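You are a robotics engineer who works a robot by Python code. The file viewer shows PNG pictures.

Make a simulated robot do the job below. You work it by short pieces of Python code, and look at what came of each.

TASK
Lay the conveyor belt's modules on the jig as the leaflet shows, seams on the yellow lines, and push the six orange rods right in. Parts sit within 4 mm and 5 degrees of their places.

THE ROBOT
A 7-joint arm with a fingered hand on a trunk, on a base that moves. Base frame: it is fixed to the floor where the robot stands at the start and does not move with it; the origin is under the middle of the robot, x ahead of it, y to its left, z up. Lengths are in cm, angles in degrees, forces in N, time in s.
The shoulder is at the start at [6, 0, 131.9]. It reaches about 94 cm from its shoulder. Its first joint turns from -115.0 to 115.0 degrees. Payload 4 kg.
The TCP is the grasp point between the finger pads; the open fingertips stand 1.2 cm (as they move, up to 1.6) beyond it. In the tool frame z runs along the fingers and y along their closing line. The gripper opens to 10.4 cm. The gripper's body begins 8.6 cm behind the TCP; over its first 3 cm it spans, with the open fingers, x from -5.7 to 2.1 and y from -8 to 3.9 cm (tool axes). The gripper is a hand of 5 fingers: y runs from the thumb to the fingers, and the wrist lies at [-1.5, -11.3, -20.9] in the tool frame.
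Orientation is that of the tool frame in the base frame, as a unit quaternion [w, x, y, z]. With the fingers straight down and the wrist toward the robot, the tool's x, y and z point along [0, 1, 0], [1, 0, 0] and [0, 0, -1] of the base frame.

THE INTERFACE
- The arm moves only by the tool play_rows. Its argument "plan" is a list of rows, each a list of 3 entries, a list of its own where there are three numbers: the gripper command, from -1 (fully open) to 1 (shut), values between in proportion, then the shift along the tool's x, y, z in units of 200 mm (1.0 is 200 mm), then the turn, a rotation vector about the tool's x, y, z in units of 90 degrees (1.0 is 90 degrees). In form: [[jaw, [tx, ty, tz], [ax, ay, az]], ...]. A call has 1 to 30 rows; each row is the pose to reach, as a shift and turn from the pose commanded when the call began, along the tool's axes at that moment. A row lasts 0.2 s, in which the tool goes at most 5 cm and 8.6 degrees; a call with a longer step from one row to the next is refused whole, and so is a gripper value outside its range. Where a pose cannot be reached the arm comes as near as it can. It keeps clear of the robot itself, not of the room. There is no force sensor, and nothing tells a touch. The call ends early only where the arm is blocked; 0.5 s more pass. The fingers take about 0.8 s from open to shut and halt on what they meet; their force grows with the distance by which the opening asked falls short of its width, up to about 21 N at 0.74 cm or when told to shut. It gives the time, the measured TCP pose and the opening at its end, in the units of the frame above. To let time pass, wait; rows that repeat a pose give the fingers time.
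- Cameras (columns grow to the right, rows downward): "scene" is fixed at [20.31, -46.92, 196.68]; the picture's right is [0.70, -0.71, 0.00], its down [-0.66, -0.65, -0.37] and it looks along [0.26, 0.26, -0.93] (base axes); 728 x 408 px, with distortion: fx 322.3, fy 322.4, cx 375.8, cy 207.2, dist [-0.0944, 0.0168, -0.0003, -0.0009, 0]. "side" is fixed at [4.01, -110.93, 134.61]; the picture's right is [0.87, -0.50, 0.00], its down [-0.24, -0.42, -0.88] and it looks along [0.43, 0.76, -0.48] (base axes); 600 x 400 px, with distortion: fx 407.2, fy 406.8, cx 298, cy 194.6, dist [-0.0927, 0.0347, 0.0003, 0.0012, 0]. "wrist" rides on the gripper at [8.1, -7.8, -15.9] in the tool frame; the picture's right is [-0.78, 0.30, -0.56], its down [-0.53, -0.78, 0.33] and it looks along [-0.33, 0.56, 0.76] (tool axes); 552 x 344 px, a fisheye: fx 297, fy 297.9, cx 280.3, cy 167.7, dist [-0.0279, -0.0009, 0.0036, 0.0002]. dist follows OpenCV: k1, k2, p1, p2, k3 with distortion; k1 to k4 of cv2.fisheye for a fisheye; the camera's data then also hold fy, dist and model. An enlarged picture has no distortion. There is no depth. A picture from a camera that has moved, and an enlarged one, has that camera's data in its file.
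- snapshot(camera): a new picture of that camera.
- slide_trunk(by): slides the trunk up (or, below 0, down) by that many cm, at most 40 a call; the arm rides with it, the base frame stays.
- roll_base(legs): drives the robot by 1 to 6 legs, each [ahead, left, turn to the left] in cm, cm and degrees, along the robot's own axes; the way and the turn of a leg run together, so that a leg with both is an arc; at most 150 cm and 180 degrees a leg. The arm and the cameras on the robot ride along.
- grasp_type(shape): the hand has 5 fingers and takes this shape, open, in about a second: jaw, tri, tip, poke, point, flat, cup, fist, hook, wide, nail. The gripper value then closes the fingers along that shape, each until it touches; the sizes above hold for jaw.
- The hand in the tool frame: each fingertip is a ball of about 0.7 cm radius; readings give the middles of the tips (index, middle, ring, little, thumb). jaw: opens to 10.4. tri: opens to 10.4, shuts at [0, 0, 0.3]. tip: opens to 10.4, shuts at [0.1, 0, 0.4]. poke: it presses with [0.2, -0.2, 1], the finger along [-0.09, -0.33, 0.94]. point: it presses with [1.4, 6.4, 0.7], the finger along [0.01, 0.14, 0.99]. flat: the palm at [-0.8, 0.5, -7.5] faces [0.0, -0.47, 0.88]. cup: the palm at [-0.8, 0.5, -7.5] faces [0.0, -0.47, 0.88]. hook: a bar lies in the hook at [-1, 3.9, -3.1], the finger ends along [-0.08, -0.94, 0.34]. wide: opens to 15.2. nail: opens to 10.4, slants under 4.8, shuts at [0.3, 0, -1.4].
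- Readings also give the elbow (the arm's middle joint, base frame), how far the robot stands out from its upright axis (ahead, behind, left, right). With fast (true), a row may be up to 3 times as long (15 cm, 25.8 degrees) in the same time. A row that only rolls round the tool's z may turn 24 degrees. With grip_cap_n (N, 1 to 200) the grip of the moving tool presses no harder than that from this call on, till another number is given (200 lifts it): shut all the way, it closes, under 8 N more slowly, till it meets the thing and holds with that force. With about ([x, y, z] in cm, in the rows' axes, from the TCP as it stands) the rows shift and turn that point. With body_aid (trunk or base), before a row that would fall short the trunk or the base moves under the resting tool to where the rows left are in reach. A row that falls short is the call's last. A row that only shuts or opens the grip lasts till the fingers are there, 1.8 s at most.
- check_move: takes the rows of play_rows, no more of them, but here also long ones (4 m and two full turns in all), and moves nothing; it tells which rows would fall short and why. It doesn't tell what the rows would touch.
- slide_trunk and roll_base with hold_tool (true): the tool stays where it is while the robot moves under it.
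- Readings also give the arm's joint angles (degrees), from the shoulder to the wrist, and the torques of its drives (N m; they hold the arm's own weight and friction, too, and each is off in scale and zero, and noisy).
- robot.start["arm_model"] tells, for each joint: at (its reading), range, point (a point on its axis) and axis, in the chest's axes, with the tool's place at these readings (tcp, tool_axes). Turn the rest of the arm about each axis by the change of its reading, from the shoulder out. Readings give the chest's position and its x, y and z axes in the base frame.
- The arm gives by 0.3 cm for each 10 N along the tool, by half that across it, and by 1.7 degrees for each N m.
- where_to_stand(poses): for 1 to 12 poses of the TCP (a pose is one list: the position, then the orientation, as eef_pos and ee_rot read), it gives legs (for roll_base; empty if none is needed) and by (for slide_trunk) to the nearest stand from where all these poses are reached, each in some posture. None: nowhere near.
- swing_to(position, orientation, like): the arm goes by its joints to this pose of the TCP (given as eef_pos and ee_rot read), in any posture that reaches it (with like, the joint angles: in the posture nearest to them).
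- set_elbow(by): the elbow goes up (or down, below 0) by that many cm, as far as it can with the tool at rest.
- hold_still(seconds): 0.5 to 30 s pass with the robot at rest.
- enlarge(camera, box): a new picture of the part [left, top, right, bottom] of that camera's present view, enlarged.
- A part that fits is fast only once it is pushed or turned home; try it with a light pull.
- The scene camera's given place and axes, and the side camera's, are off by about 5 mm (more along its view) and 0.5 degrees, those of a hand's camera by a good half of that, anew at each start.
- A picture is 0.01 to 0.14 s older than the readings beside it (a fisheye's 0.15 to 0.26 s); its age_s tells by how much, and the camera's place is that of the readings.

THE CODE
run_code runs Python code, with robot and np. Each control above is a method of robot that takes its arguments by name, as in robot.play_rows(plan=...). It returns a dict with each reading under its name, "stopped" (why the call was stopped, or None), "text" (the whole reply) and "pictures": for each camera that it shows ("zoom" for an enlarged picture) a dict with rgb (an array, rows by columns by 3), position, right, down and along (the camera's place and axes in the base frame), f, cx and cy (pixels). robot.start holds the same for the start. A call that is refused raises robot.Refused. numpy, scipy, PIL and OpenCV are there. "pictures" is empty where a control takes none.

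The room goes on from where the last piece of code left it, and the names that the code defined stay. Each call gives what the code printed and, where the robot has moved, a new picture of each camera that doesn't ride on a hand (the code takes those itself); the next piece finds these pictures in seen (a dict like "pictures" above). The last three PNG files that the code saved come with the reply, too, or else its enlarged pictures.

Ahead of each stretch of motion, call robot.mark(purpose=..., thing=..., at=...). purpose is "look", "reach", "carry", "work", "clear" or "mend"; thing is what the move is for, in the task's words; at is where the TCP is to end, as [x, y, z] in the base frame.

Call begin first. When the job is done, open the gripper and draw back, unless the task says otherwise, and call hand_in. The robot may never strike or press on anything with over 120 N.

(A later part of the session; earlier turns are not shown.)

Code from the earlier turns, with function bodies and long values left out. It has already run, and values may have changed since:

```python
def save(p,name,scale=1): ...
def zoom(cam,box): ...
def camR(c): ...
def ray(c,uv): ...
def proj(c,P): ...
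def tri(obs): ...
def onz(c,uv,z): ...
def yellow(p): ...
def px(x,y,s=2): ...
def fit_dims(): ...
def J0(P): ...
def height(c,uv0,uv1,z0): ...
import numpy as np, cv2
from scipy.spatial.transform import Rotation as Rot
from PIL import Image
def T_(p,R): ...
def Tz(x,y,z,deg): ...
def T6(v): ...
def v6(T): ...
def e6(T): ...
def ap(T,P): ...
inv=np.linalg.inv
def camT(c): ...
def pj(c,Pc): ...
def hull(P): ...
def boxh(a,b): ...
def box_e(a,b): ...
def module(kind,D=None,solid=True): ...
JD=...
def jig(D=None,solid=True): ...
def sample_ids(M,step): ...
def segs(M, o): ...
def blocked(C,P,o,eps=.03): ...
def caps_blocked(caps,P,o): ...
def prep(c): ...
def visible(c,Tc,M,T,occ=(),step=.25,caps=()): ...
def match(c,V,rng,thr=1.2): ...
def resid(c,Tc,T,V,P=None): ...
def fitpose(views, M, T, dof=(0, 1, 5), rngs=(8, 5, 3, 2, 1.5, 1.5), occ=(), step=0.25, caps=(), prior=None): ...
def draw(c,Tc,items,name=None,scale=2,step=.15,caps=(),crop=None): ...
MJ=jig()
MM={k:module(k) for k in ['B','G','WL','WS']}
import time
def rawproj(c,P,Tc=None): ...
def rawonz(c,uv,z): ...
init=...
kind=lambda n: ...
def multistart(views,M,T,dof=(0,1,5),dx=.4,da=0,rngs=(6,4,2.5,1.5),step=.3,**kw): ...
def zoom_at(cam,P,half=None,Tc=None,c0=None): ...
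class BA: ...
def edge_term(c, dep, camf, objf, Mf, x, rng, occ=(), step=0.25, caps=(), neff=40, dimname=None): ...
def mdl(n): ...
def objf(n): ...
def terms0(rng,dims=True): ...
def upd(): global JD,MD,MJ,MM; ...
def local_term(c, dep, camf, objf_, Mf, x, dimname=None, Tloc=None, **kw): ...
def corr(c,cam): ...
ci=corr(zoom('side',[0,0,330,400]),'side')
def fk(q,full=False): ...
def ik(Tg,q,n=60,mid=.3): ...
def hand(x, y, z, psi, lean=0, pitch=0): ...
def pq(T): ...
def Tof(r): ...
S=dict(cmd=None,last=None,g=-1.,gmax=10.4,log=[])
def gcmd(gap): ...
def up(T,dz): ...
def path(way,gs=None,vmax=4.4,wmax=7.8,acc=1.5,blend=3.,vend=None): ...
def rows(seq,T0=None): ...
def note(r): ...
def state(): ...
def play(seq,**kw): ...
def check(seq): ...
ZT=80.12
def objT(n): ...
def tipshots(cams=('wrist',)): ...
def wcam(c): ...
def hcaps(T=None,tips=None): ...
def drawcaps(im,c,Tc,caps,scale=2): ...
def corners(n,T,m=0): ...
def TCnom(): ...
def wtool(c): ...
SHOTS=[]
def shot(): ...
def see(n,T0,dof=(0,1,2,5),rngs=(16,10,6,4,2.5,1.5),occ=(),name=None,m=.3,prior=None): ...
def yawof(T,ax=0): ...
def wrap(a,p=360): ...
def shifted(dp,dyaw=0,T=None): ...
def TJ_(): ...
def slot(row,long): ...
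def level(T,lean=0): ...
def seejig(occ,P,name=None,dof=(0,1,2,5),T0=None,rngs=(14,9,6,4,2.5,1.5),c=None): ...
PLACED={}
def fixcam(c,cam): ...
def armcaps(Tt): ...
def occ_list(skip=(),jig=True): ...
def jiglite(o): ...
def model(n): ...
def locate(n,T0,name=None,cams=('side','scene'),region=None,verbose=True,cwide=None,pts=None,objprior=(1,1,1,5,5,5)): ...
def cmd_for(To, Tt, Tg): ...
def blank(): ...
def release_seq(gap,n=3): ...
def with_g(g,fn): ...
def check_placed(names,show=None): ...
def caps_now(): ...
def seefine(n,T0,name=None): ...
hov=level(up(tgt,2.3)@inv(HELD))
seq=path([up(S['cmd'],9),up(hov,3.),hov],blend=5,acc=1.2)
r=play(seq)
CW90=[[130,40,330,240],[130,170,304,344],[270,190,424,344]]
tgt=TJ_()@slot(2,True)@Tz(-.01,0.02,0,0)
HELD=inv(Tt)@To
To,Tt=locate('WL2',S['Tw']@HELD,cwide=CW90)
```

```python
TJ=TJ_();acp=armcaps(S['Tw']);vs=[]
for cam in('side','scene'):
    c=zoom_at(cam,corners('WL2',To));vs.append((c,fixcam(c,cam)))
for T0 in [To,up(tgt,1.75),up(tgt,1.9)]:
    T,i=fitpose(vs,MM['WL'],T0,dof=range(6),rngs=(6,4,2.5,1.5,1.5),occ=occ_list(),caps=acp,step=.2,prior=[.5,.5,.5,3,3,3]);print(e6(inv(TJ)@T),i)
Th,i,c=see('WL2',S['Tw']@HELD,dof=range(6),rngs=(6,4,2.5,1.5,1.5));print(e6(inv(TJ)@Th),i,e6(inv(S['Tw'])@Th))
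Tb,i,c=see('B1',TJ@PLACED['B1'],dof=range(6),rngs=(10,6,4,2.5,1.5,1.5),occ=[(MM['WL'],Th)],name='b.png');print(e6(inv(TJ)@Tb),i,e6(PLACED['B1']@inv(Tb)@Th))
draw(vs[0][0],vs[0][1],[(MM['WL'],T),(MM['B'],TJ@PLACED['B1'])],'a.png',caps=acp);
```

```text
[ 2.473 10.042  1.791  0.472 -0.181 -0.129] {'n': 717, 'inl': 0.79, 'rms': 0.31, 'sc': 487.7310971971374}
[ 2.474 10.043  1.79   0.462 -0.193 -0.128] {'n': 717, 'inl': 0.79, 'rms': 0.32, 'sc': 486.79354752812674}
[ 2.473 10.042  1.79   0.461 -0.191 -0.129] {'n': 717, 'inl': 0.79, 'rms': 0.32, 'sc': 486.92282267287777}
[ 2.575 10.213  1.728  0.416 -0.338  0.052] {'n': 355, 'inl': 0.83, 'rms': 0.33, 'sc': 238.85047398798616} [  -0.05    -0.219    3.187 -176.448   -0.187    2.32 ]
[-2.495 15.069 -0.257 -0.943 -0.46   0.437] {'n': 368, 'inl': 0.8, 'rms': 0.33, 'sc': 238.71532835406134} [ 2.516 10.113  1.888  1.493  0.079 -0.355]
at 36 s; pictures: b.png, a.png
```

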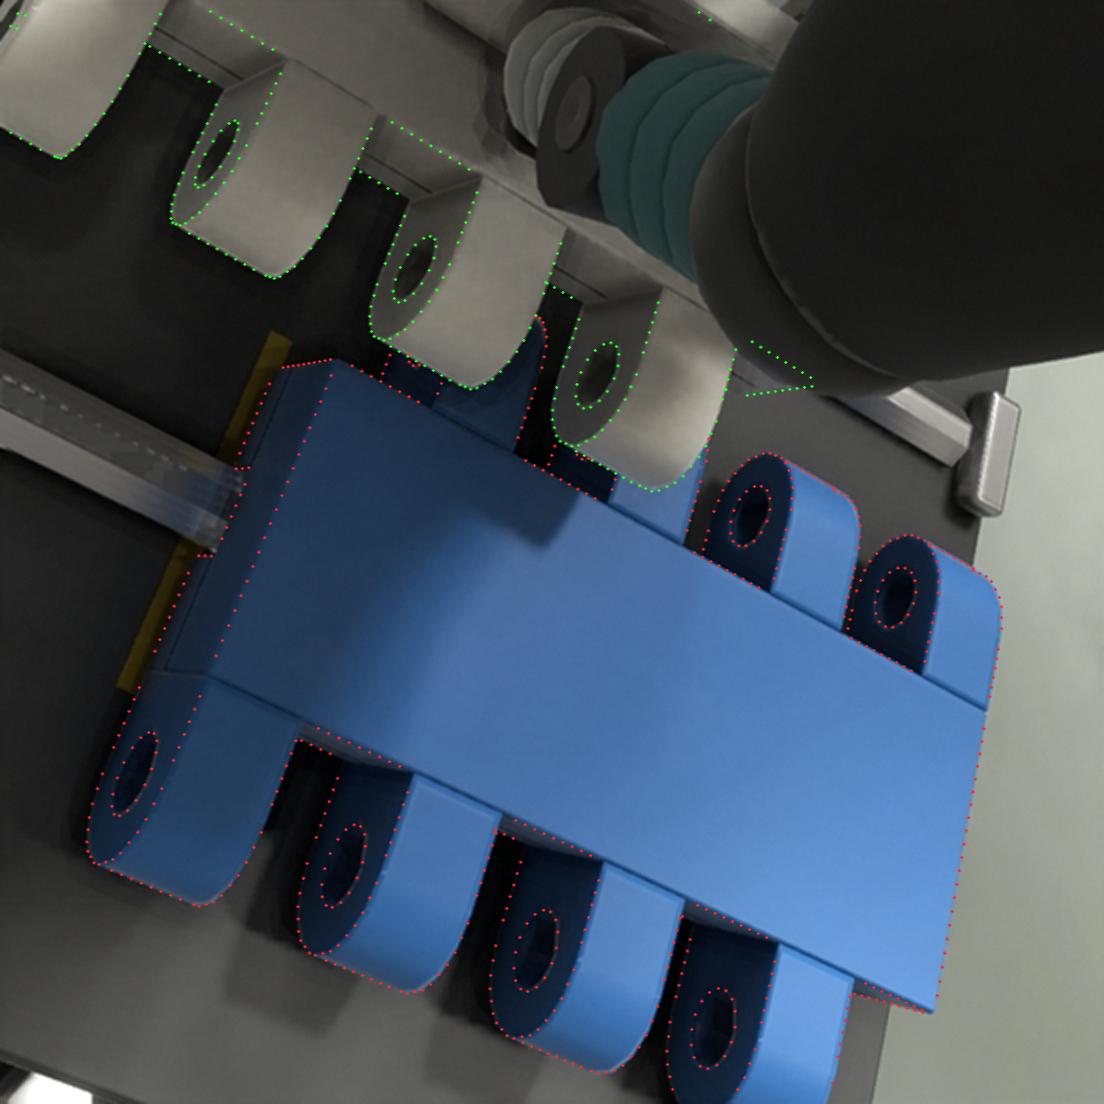

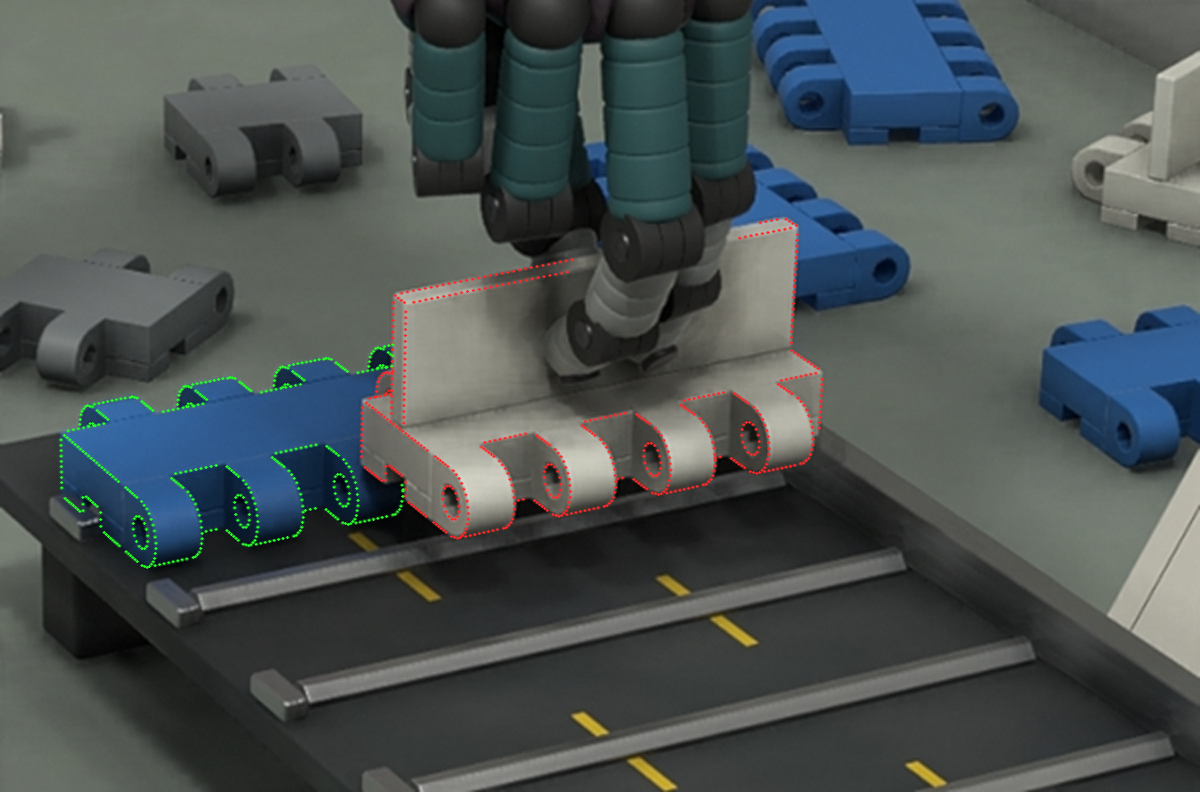

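```python
def Te(e): return T_(e[:3],Rot.from_euler('xyz',e[3:],degrees=True).as_matrix())
To=TJ@Te([2.485,10.055,1.8,.55,-.2,-.1]);Tt=To@inv(HELD)
tgt=TJ_()@slot(2,True)@Tz(-.015,0.02,0,0)
play(path([cmd_for(To,Tt,up(tgt,0.0))],acc=.2,vmax=.6,wmax=1.2))
time.sleep(.4);shot();To,Tt=locate('WL2',S['Tw']@HELD,cwide=CW90,name=True)
```

```text
t 37.3 stop None pos [65.5, -20.96, 87.83] err [0.023 0.12  0.18 ] [ 0.273  0.152 -0.265] gap 0.43 q [34.8, 107.4, 75.5, 51.1, 47.1, -85.8, -60.4] chest [0.19, -0.06, 131.52]
 fit {'n': 275, 'inl': 0.84, 'rms': 0.32, 'sc': 194.20474395447448} d [-0.085 -0.086  0.165 -0.106  0.063  0.004] o [-0.081 -0.027 -0.189  1.307  0.587 -0.237] [('held', 361, 0.58), ('jig', 400, 0.93), ('jig', 122, 0.61), ('B1', 166, 0.68), ('jig', 9, 0.89), ('B1', 159, 0.84), ('side', 407, 0.81), ('scene', 285, 0.89)]
  WL2 in jig [ 2.457 10.041  0.029  0.43  -0.196  0.473] | in tool [  -0.087   -0.196    3.359 -175.834    0.128    1.866] | tool-cmd [0.2   0.151 0.331]
at 37 s; pictures: scene, side, a.png, b.png, c.png
```

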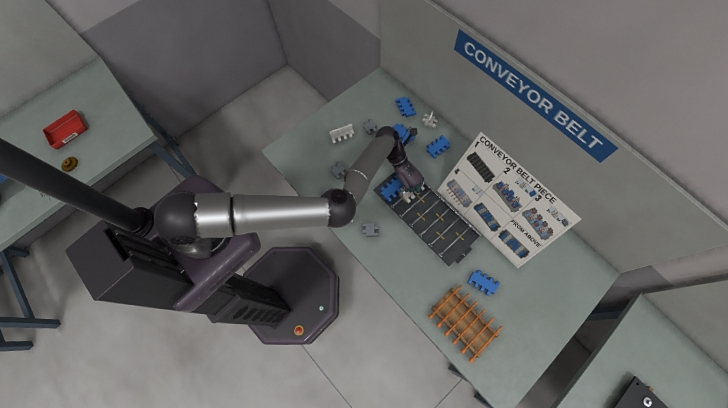

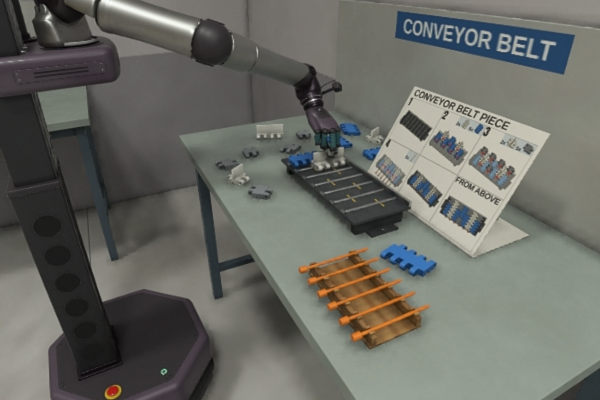

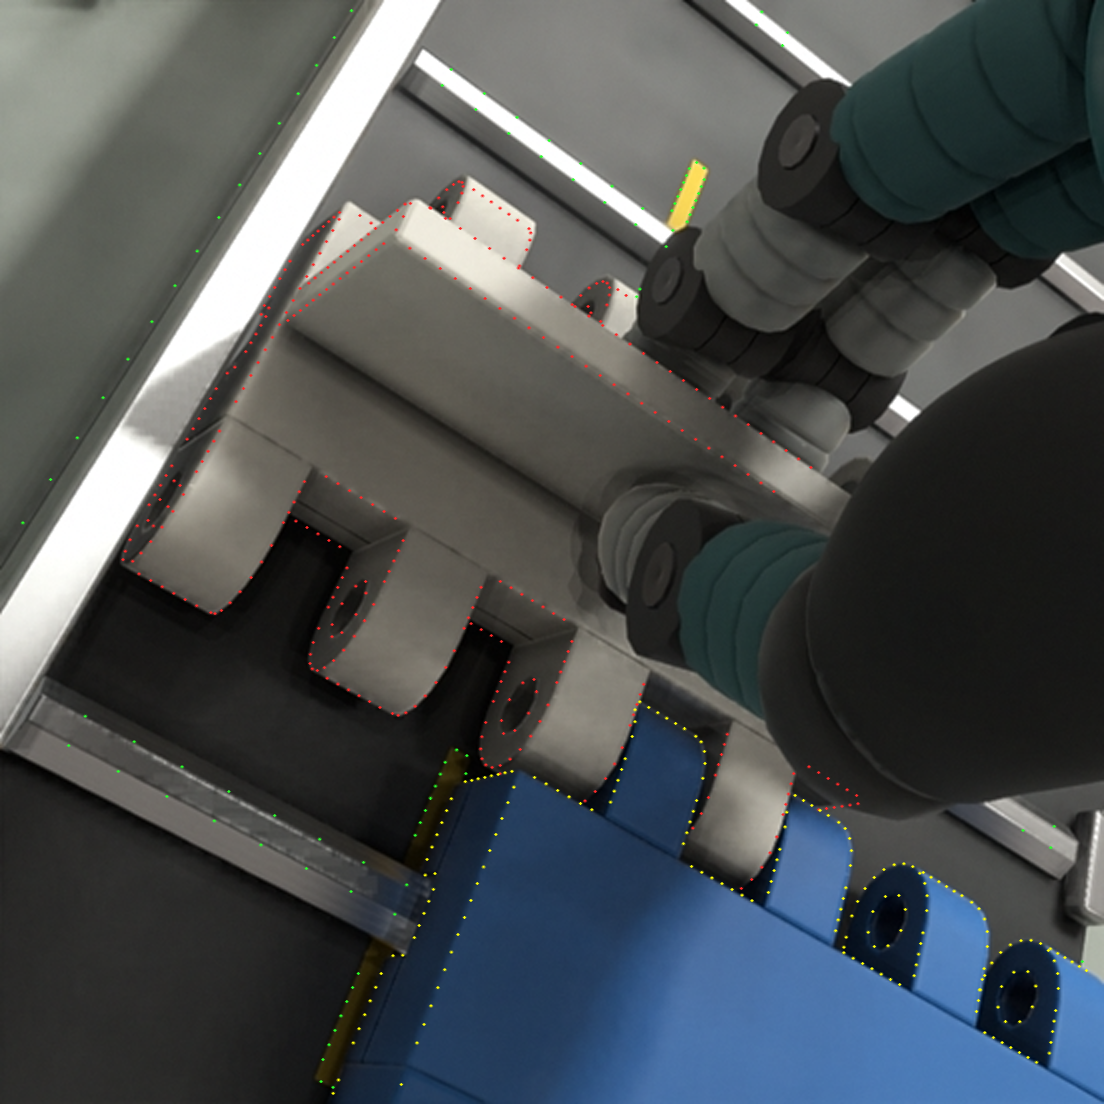

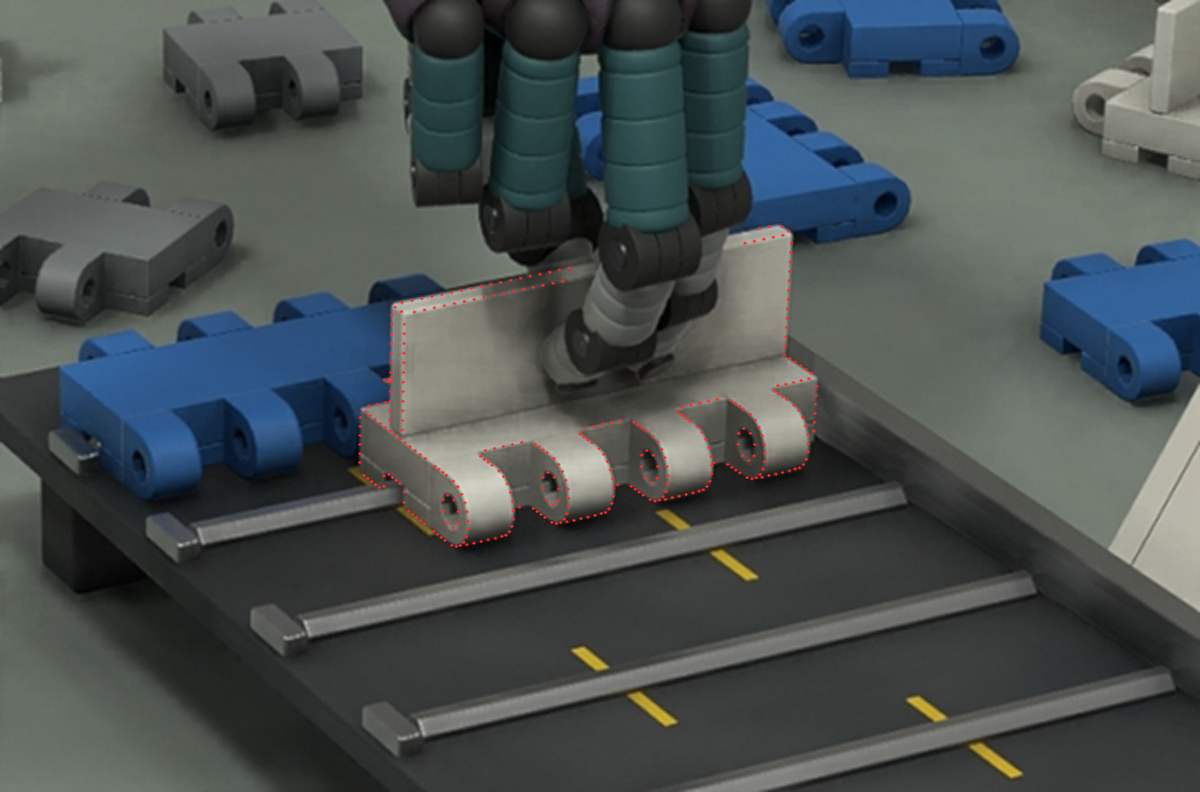

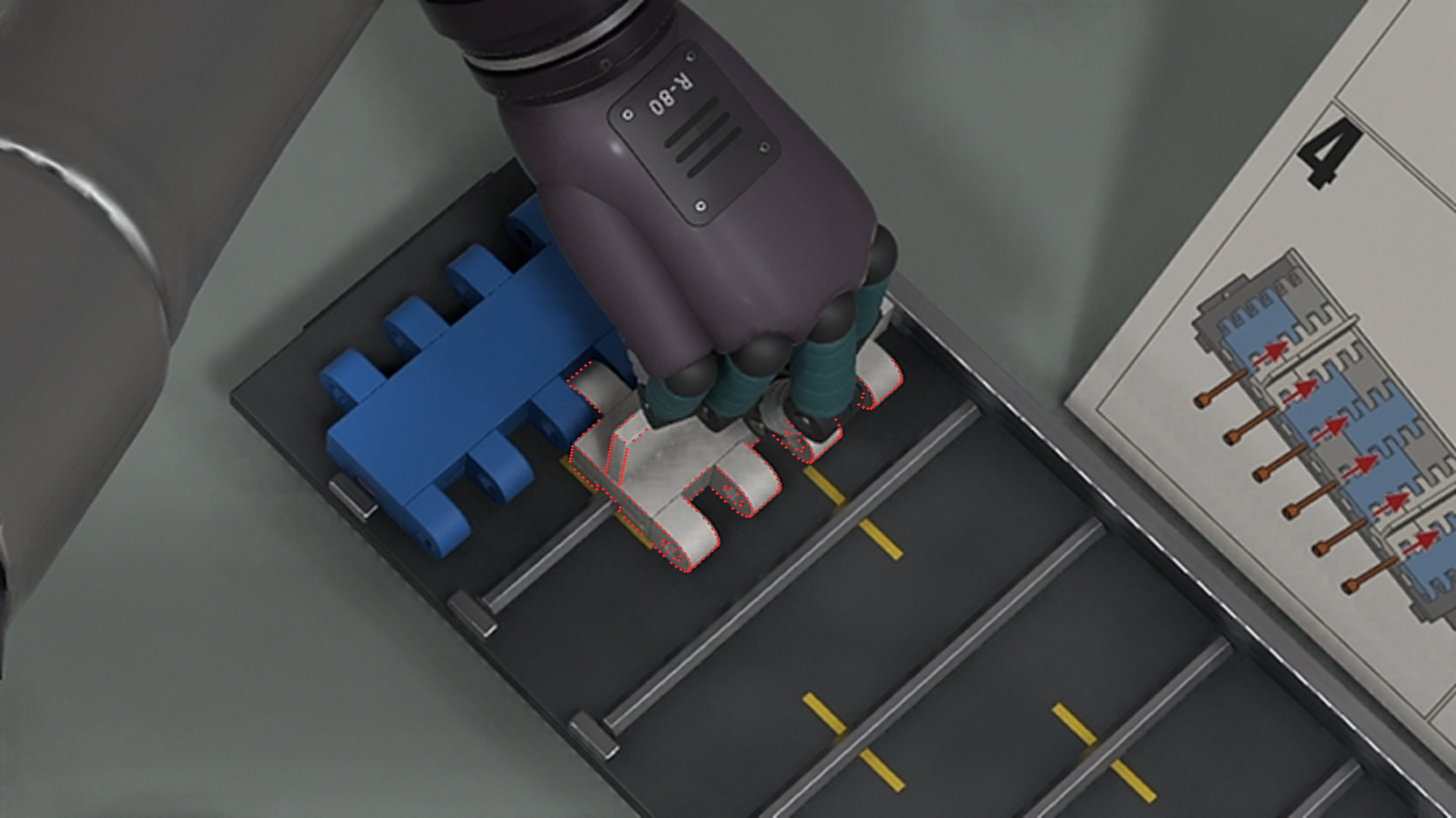

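```python
o,d=ray(ci,px(278,705));print('column',[o+d*(y-o[1])/d[1] for y in(-4,-7)]);o,d=ray(ci,px(160,345));print([o+d*(y-o[1])/d[1] for y in(-4,-7)])
PLACED['WL2']=inv(TJ)@To
robot.mark(purpose='clear',thing='long white module in row 2',at=[float(v) for v in up(S['cmd'],5)[:3,3]])
play(release_seq(2.4,2))
e=e6(objT('B4'));ROLL=np.array([26.,-6.])
pre=hand(e[0]-ROLL[0]-1,e[1]-ROLL[1],94,e[5])
robot.mark(purpose='reach',thing='long blue module for row 3',at=[float(e[0]),float(e[1]),ZT+1.3])
seq=path([up(S['cmd'],5.5),pre],[gcmd(3.5),-1],blend=2.5);check(seq);play(seq)
shot();PLACED.update(check_placed(['B1','WL2']));blank()
```

```text
column [array([-3.77 , -4.   , 21.696]), array([-3.552, -7.   , 24.856])]
[array([-3.836, -4.   , 91.505]), array([-3.616, -7.   , 92.711])]
t 39.2 stop None pos [65.45, -20.95, 87.72] err [-0.027  0.13   0.07 ] [ 0.273  0.152 -0.265] gap 2.6 q [34.7, 107.4, 75.4, 51.1, 47.1, -85.8, -60.4] chest [0.2, -0.06, 131.52]
15 rows: every row is in reach
fingertips at the last pose, as now bent (base frame): [[64.8, -8.0, 93.6], [64.6, -9.8, 93.6], [61.9, -11.1, 99.6], [61.6, -12.2, 100.3], [60.8, -8.5, 93.8]]
t 42.7 stop None pos [62.74, -8.62, 94.01] err [-0.044  0.172  0.01 ] [0.011 0.162 0.057] gap 9.88 q [54.9, 95.3, 66.2, 90.8, 46.5, -45.3, -112.3] chest [0.12, -0.02, 132.34]
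B1 [-2.532 15.045  0.031  0.109 -0.047  0.055] {'n': 796, 'inl': 0.89, 'rms': 0.25, 'sc': 608.1660533398358}
WL2 [ 2.46  10.042  0.016  0.174 -0.152  0.09 ] {'n': 1070, 'inl': 0.9, 'rms': 0.32, 'sc': 810.6978024555629}
at 43 s; pictures: scene, side
```

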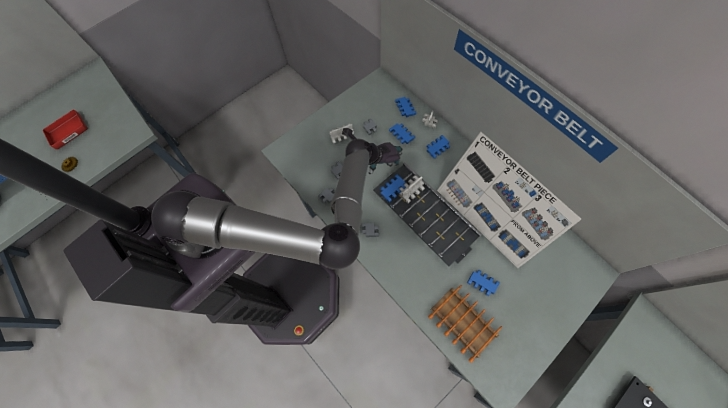

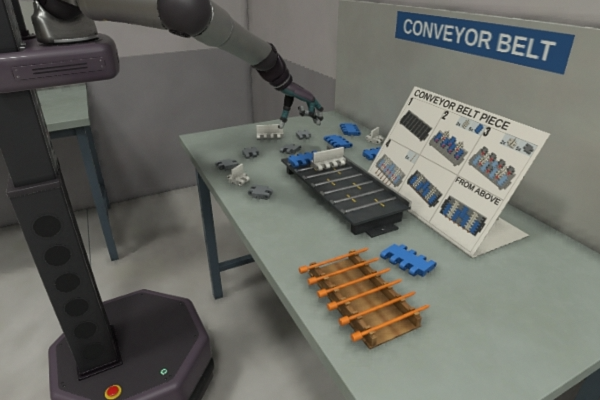

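```python
r=robot.roll_base(legs=[[26.,-6.,0.]]);note(r);print(r['text'])
S['cmd']=level(S['T']);print(e6(S['T']))
r=robot.grasp_type(shape='wide');note(r);S['gmax']=15.2;S['g']=-1.
S['cmd'][:3,3]=(S['cmd'][:3,3]+S['T'][:3,3])/2
time.sleep(.3);shot();Tm=seefine('B4',objT('B4'),'a.png');print(e6(objT('B4')),e6(S['Tw']),e6(S['cmd']))
```

```text
t: 45.0
eef_pos: [88.89, -14.51, 94.02]
ee_rot: [-0.001, 0.751, 0.66, -0.001]
finger_gap: 9.92
shape: tri
fingertips: [[0.82, 5.81, 0.3], [-0.87, 5.91, 0.38], [-2.51, -0.7, -5.42], [-3.56, -0.84, -6.22], [-0.01, -5.84, 0.02]]
joint angles: [54.9, 95.3, 66.2, 90.7, 46.6, -45.2, -112.4]
joint torques: [0.06, -19.56, 8.05, 0.49, -0.45, 0.36, -0.21]
elbow: [52.28, -34.59, 129.15]
trunk travel left (down, up): [-90.4, 8.6]
robot x, y, heading: [25.75, -5.86, -0.2]
stands out: [70.4, 27.6, 27.6, 36.2]
chest position: [26.33, -6.03, 132.38]
chest axes: [[1.0, 0.0012, -0.0019], [-0.0012, 1.0, 0.0005], [0.0019, -0.0005, 1.0]]
[  88.89   -14.51    94.02  -179.838    0.01    82.62 ]
B4 [ 89.848 -14.888  80.007   0.019   0.174  -7.415] {'n': 438, 'inl': 0.89, 'rms': 0.34, 'sc': 308.62659850499267}
[ 89.784 -14.792  80.123   0.      0.     -7.513] [  88.961  -14.647   93.98  -179.755    0.049   82.608] [ 88.88  -14.51   94.035 180.      0.     82.62 ]
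at 46 s; pictures: scene, side, a.png
```

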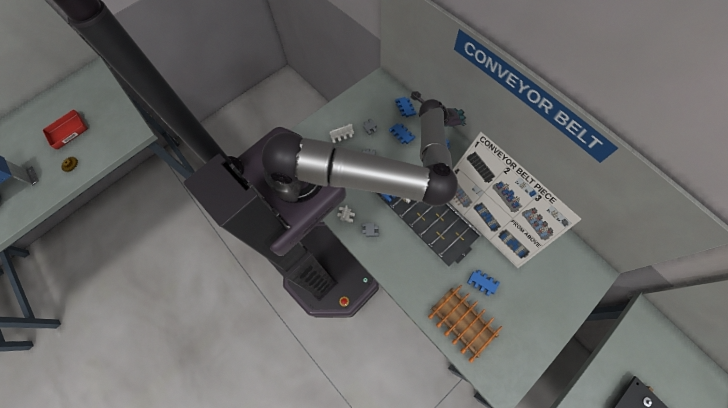

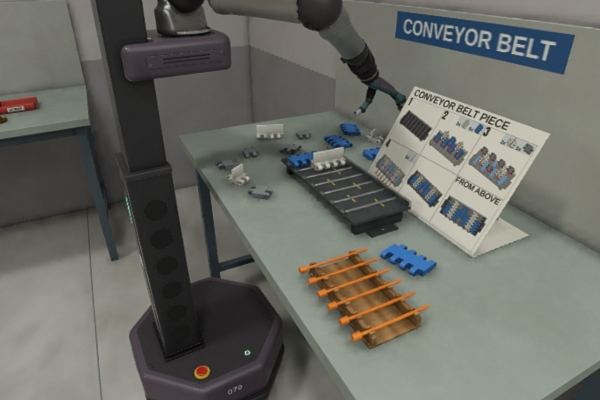

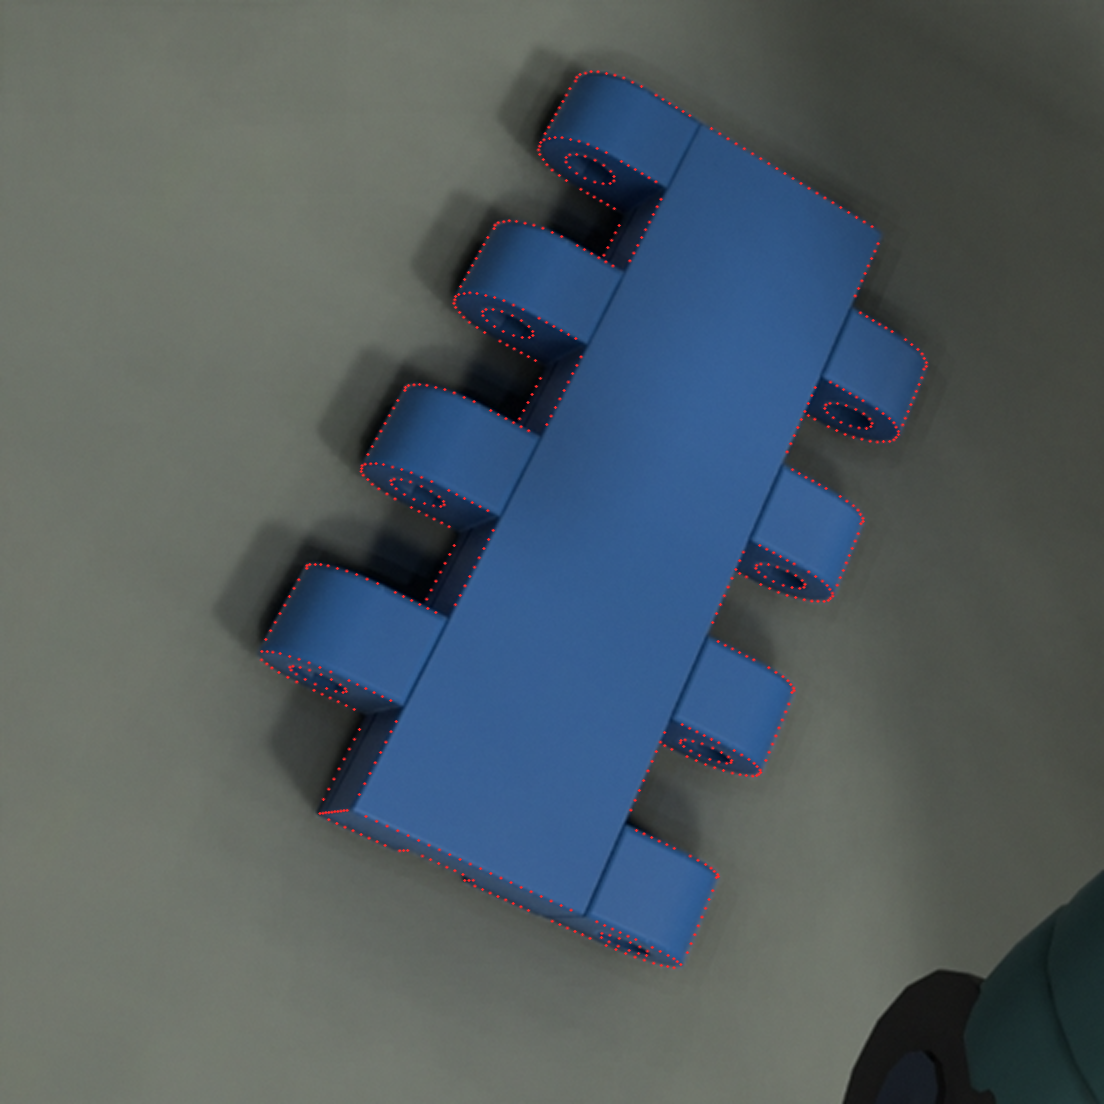

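```python
def goto_grasp(Tm,loc,axis,gs,upz=2.,acc=.8):
    tg=ap(Tm,loc);dp=tg-S['Tw'][:3,3];dy=wrap(yawof(Tm)-yawof(S['Tw'],axis),180);print('step',dp,dy)
    T1=shifted(dp,dy);play(path([up(T1,min(upz,-dp[2]*.5)),T1],[gcmd(g) for g in gs],acc=acc,blend=1.5,vend=.5))
goto_grasp(Tm,[0,.25,1.25],1,[11.8,11.2],upz=4)
time.sleep(.3);shot();Tm=seefine('B4',Tm,'a.png');print('in tool',e6(inv(S['Tw'])@Tm),S['last']['fingertips'])
```

```text
step [  0.923   0.006 -12.724] -0.022402822415060086
t 48.6 stop None pos [89.78, -14.52, 81.34] err [-0.023 -0.016  0.029] [0.    0.    0.022] gap 11.19 q [48.4, 107.1, 58.5, 74.8, 35.1, -35.2, -105.7] chest [26.33, -5.98, 132.27]
B4 [ 89.681 -14.774  80.203   0.032   0.347  -7.524] {'n': 312, 'inl': 0.81, 'rms': 0.31, 'sc': 210.93128338112857}
in tool [  -0.242    0.03     1.242 -179.959   -0.081   90.081] [[0.62, 6.35, 0.0], [-1.11, 6.45, 0.1], [-2.67, 6.41, -0.27], [-4.38, 6.14, -2.22], [0.02, -6.39, -0.1]]
at 49 s; pictures: scene, side, a.png
```

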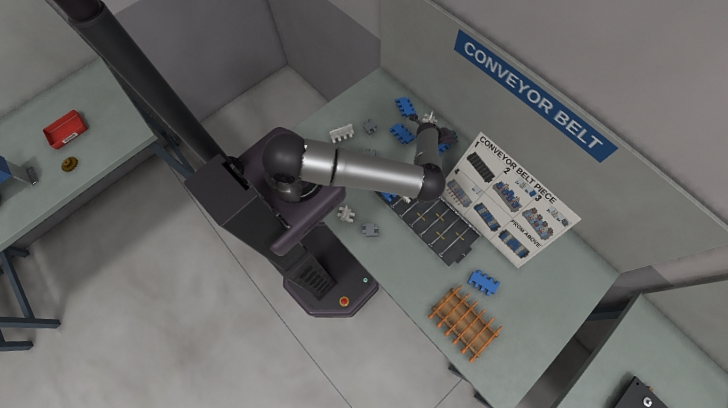

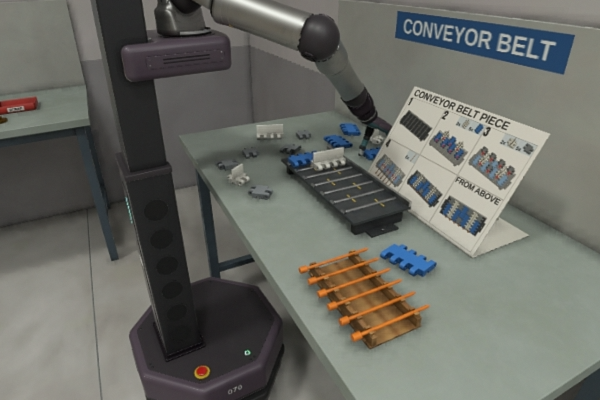

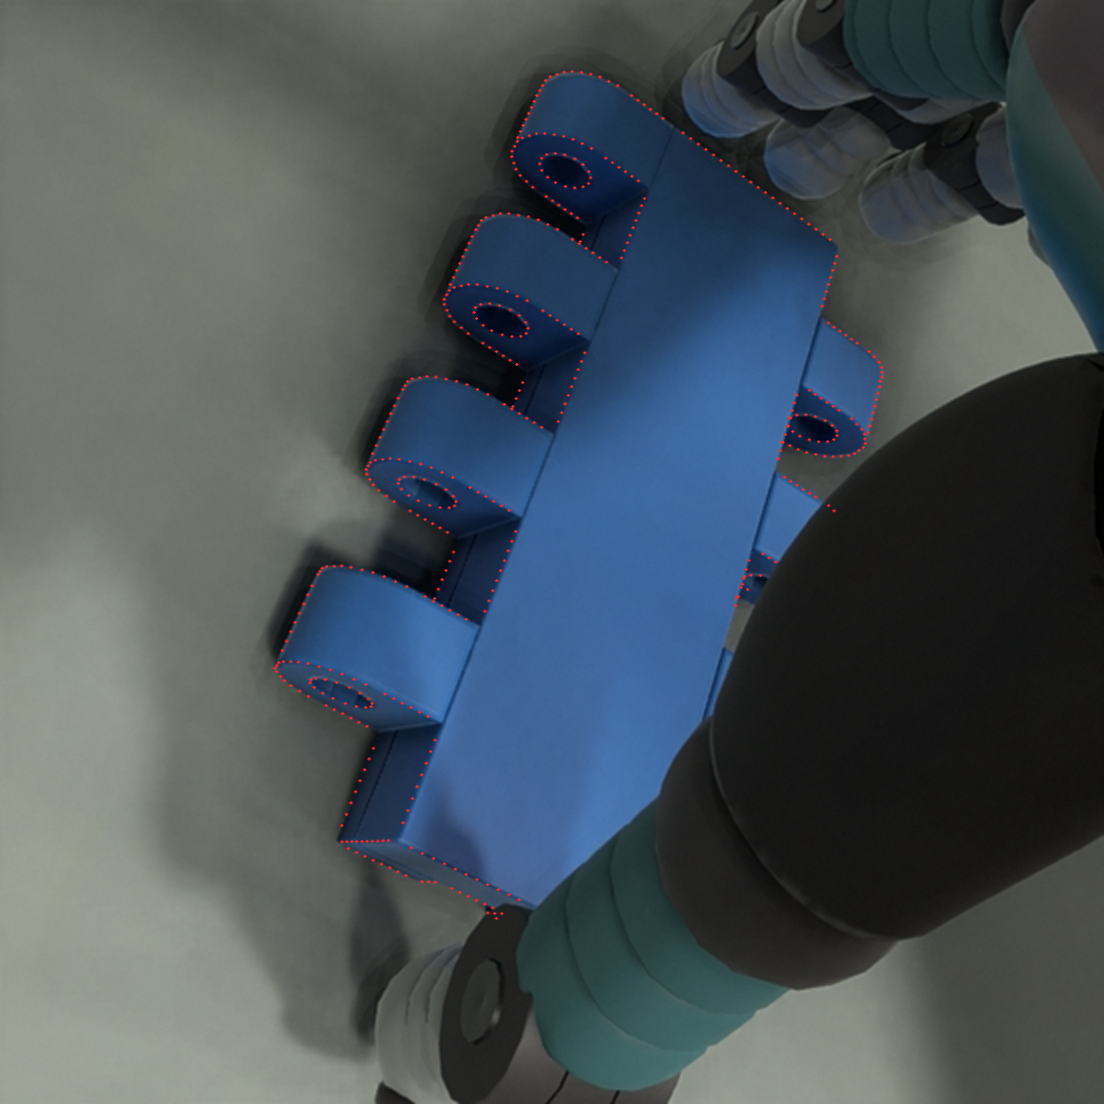

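```python
LOOSE=[n for n in init if n not in PLACED]
def boxdist(P,T,lo,hi):
    q=ap(inv(T),P);d=np.maximum(np.maximum(np.array(lo)-q,q-np.array(hi)),0);return np.linalg.norm(d,axis=1)
_a=np.array([74.26,-27.5,80.4]);_b=np.array([71.4,-69.2,80.4]);_c=np.array([88.99,-28.4,106.65])
_x=(_b-_a)/np.linalg.norm(_b-_a);_y=_c-_a;_y-=_x*(_y@_x);_ly=np.linalg.norm(_y);_y/=_ly
TLEAF=T_(_a,np.array([_x,_y,np.cross(_x,_y)]).T)
TPANEL=Tz(103.2,0,80,-3.45)
def obstacles(skip=()):
    O=[('leaflet',TLEAF,[0,0,-.3],[42,_ly,.3]),('panel',TPANEL,[0,-100,0],[5,40,80]),('table',np.eye(4),[30,-95,70],[105,38,ZT]),('deck',TJ_(),[-8.3,-20,-4],[8.4,20,0]),('fence',TJ_(),[7.6,-20,0],[8.4,20,1.34])]
    for n in init:
        if n in skip: continue
        T=TJ_()@PLACED[n] if n in PLACED else objT(n);L=4.95 if kind(n) in('B','WL') else 2.45
        O.append((n,T,[-L,-3.3,0],[L,3.3,1.56]))
        if n[0]=='W':O.append((n+'fin',T,[-L,-.28,0],[L,.28,4.55]))
    return O
def handballs():
    Ti=inv(S['Tw']);B=[]
    for a,b,r in caps_now():
        for t in np.linspace(0,1,5): B.append([*ap(Ti,a+(b-a)*t),r-.15])
    for t in np.linspace(0,1,5): B.append([*(np.array([-1.5,-8,-16.5])*(1-t)+t*np.array([8.6,-8.6,-17])),1.5 if t<1 else 2.4])
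    B+=[[-1.5,-11.3,-20.9,5],[-1.5,-7.5,-15.8,4.2]]
    return np.array(B)
def clear(seq,skip=(),held=None,top=4):
    B=handballs()
    if held is not None:
        n,H=held;L=4.95 if kind(n) in('B','WL') else 2.45
        B=np.vstack([B,np.c_[ap(H,[[u,v,0] for u in np.linspace(-L,L,5) for v in(-3,-1.5,0,1.5,3)]),np.zeros(25)]])
    res={}
    for k,(g,T) in enumerate(seq):
        P=ap(T,B[:,:3])
        for n,To,lo,hi in obstacles(skip):
            d=(boxdist(P,To,lo,hi)-B[:,3]).min()
            if n not in res or d<res[n][0]:res[n]=(round(float(d),1),k)
    print('clearance',sorted(res.items(),key=lambda x:x[1][0])[:top],'of',len(seq))
def close_to(gap,cap,n=3):
    r=play([(S['g']+(gcmd(gap)-S['g'])*(k+1)/n,S['cmd'].copy()) for k in range(n)]+[(gcmd(gap),S['cmd'].copy())],grip_cap_n=cap);print(r['fingertips'])
close_to(9.4,7)
time.sleep(.3);shot();Th,i,c=see('B4',Tm,dof=range(6),rngs=(10,6,4,2.5,1.5));HELD=inv(S['Tw'])@Th;print(i,'in tool',e6(HELD))
tgt=TJ_()@slot(3,True);hov=level(up(tgt,2.5)@inv(HELD));print(e6(hov))
seq=path([up(S['cmd'],9),hand(70,-18.5,93.5,-5),up(hov,4.),hov],blend=5,acc=1.2);check(seq);clear(seq,['B4'],('B4',HELD),6);blank()
```

```text
t 50.2 stop None pos [89.79, -14.51, 81.42] err [-0.013 -0.006  0.109] [0.    0.    0.022] gap 9.74 q [48.4, 107.0, 58.5, 74.8, 35.2, -35.2, -105.8] chest [26.32, -5.98, 132.28]
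[[0.55, 5.73, 0.31], [-1.1, 5.63, 0.5], [-2.73, 5.04, 0.08], [-4.3, 5.04, -1.63], [-0.02, -5.67, 0.17]]
{'n': 282, 'inl': 0.77, 'rms': 0.33, 'sc': 178.43776233036857} in tool [ -0.243   0.103   1.235 179.953  -0.09   89.704]
[ 60.253 -25.444  88.322 180.      0.     86.337]
14 rows: every row is in reach
fingertips at the last pose, as now bent (base frame): [[65.9, -25.2, 88.0], [65.7, -26.9, 87.9], [65.1, -28.6, 88.3], [64.9, -30.1, 89.9], [54.5, -25.1, 88.2]]
clearance [('table', (0.5, 0)), ('WL2', (0.9, 13)), ('WL2fin', (1.7, 12)), ('deck', (2.5, 13)), ('B1', (3.9, 13)), ('fence', (4.2, 13))] of 14
at 50 s; pictures: scene, side
```

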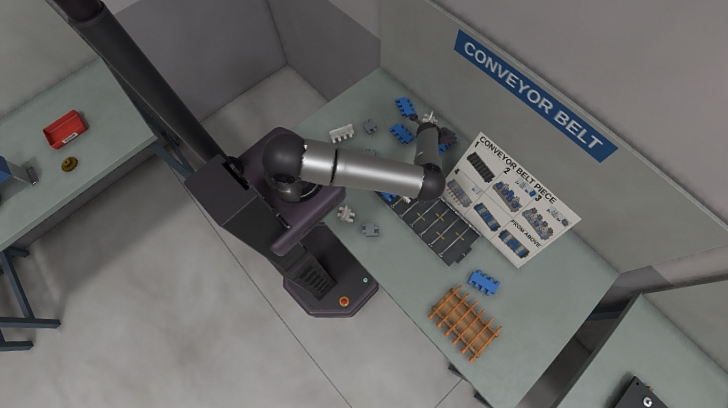

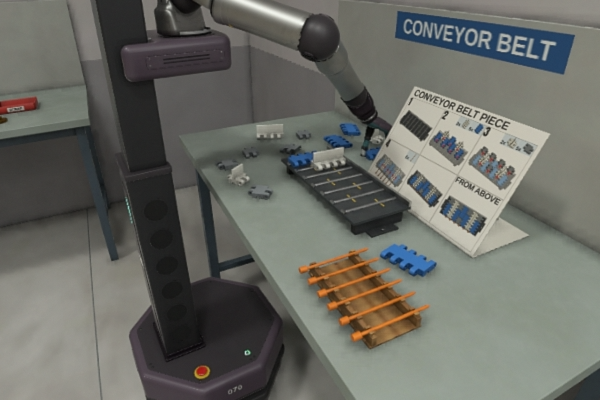

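```python
_jl=jiglite
def jiglite(o):
    M=_jl(o)
    if o[0]>JD['uf']+JD['tf']: M['E']=np.delete(M['E'],3,0)
    return M
def locate(n,T0,name=None,cams=('side','scene'),cwide=None,pts=None,objprior=(1,1,1,5,5,5),usejig=True):
    w=S['w'];M=model(n);TJ=TJ_();cp=caps_now();pts=pts or (lambda T:corners(n,T,.3))
    oth=[(k,model(k),TJ@T) for k,T in PLACED.items() if k!=n and k[0]!='R' and np.linalg.norm((TJ@T)[:3,3]-T0[:3,3])<13];oc=[(m,T) for k,m,T in oth]
    c=zoom_at('wrist',pts(T0),Tc=wcam(w),c0=w);Tc=wcam(c)
    T1,i1=fitpose([(c,Tc)],M,T0,dof=range(6),rngs=(14,9,6,4,2.5,1.5),caps=cp,occ=oc+[(MJ,TJ)],prior=objprior,step=.2)
    if i1['inl']<.7:
        for d in([.15,0,0],[-.15,0,0],[0,.15,0],[0,-.15,0],[0,0,.2],[0,0,-.2]):
            T2,i2=fitpose([(c,Tc)],M,T1@Tz(*d,0),dof=range(6),rngs=(9,6,4,2.5,1.5),caps=cp,occ=oc+[(MJ,TJ)],prior=objprior,step=.2)
            if i2['sc']>i1['sc']:T1,i1=T2,i2
    fx=[(zoom_at(cam,pts(T1)),cam) for cam in cams];acp=armcaps(S['Tw']);vs=[(cf,fixcam(cf,cam)) for cf,cam in fx];best=None
    for d in([0,0,0],[.15,0,0],[-.15,0,0],[0,0,.15],[0,0,-.15]):
        Tf,i2=fitpose(vs,M,T_(d,np.eye(3))@T1,dof=range(6),rngs=(7,5,3,2,1.5),occ=oc+[(MJ,TJ)],caps=acp,step=.2,prior=[.2,.2,.2,.4,.4,.4])
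        if best is None or i2['sc']>best[1]['sc']:best=(Tf,i2)
        if i2['inl']>.8:break
    Tf,i2=best
    wide=[zoom('wrist',b) for b in (cwide or [[130,40,330,240],[150,170,324,344],[270,190,424,344]])]
    b=BA();b.add('d',np.r_[Tf[:3,3]-T1[:3,3],0,0,0],[.15,.15,.15,.15,.15,.15],mu=np.zeros(6));b.add('o',np.zeros(6),[.08,.08,.08,.4,.4,.4])
    Cw=T_(S['Tw'][:3,3],np.eye(3));Dw=lambda x:Cw@T6(x['d'])@inv(Cw)
    camf=lambda x:Dw(x)@Tc;of=lambda x:Dw(x)@T1@T6(x['o'])
    ML=jiglite(ap(inv(TJ),Tc[:3,3]))
    def mkterms(rw,rf):
        To=of(b.x);cpw=[(ap(Dw(b.x),p),ap(Dw(b.x),q),r) for p,q,r in cp]
        tt=[('held',edge_term(c,['d','o'],camf,of,lambda x,s:M,b.x,2,oc+[(MJ,TJ)],.2,cpw,neff=30))]
        for cw in wide:
            if usejig: tt.append(('jig',edge_term(cw,['d'],camf,lambda x:TJ,lambda x,s:ML,b.x,rw,oc+[(M,To)],.12,cpw,neff=3)))
            for k,m,T in oth:
                tt.append((k,edge_term(cw,['d'],camf,lambda x,T=T:T,lambda x,s,m=m:m,b.x,rw,[(m2,T2) for k2,m2,T2 in oth if k2!=k and np.linalg.norm(T2[:3,3]-T[:3,3])<12]+[(M,To),(MJ,TJ)],.3,cpw,neff=5)))
        for cf,cam in fx:
            tt.append((cam,edge_term(cf,['d','o'],lambda x,T=fixcam(cf,cam):T,of,lambda x,s:M,b.x,rf,oc+[(MJ,TJ)],.2,acp,neff=40)))
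        return tt
    for rw,rf in[(5,3),(3,2),(2,1.5),(1.5,1.5)]:
        tt=mkterms(rw,rf);b.solve([t for _,t in tt],2)
    To=of(b.x);Tt=Dw(b.x)@S['Tw']
    print(' wrist',i1['inl'],'fixed',e6(inv(TJ)@Tf),i2['n'],i2['inl'],'d',b.x['d'],'o',b.x['o'],[(k,len(t[1](b.x)),round(float((np.abs(t[1](b.x))<.8).mean()),2)) for k,t in tt if len(t[1](b.x))>20])
    print(' ',n,'in jig',e6(inv(TJ)@To),'| in tool',e6(inv(Tt)@To),'| tool-cmd',Tt[:3,3]-S['cmd'][:3,3],'tips',S['last']['fingertips'])
    if name:
        cpw=[(ap(Dw(b.x),p),ap(Dw(b.x),q),r) for p,q,r in cp];it=[(M,To),(ML,TJ)]+oc
        im0=draw(c,camf(b.x),it,caps=cpw,step=.2,scale=1.5)
        ims=[draw(cf,fixcam(cf,cam),[(M,To)]+[(dict(E=m['E'][:1]*0+[[0,0,-99],[0,0,-98]],S=[],C=m['C']),T) for k,m,T in oth],caps=acp,step=.25,scale=1.5) for cf,cam in fx]
        def crop(im,cf,cam):
            u=(pj(cf,ap(inv(fixcam(cf,cam)),[To[:3,3]+[0,0,1]]))[0]*1.5).astype(int);im=np.pad(im,((400,400),(400,400),(0,0)));return im[u[1]+400-207:u[1]+400+207,u[0]+400-330:u[0]+400+330]
        ims=[crop(im,*f) for im,f in zip(ims,fx)]
        while len(ims)<2: ims.append(ims[0]*0)
        Image.fromarray(np.hstack([im0,np.vstack(ims)])).save('a.png')
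    else: blank()
    return To,Tt
robot.mark(purpose='carry',thing='long blue module to row 3',at=[float(v) for v in up(hov,-2.5)[:3,3]])
play(seq);time.sleep(.3);shot();To,Tt=locate('B4',S['Tw']@HELD,name=True)
```

```text
t 53.7 stop None pos [60.02, -25.5, 88.38] err [-0.233 -0.056  0.058] [-0.073  0.245 -0.064] gap 9.71 q [101.8, 92.7, 42.4, 120.1, 12.6, -28.3, -109.0] chest [26.05, -6.1, 132.6]
 wrist 0.85 fixed [-2.62   4.838  2.271 -0.323  1.928 -0.62 ] 436 0.89 d [0.035 0.007 0.09  0.049 0.027 0.038] o [ 0.048 -0.037 -0.104  0.965 -0.285  0.103] [('held', 316, 0.6), ('jig', 157, 0.87), ('B1', 201, 0.84), ('WL2', 345, 0.87), ('jig', 108, 0.95), ('B1', 88, 0.76), ('WL2', 95, 0.81), ('jig', 230, 0.59), ('side', 364, 0.88), ('scene', 69, 0.84)]
  B4 in jig [-2.633  4.838  2.278 -0.47   1.864 -0.383] | in tool [ -0.317   0.117   1.659 179.541  -1.57   89.99 ] | tool-cmd [-0.14  -0.078  0.203] tips [[0.59, 5.55, 0.42], [-1.1, 5.63, 0.5], [-2.85, 4.94, 0.04], [-4.3, 5.04, -1.63], [0.01, -5.48, 0.35]]
at 54 s; pictures: scene, side, a.png
```

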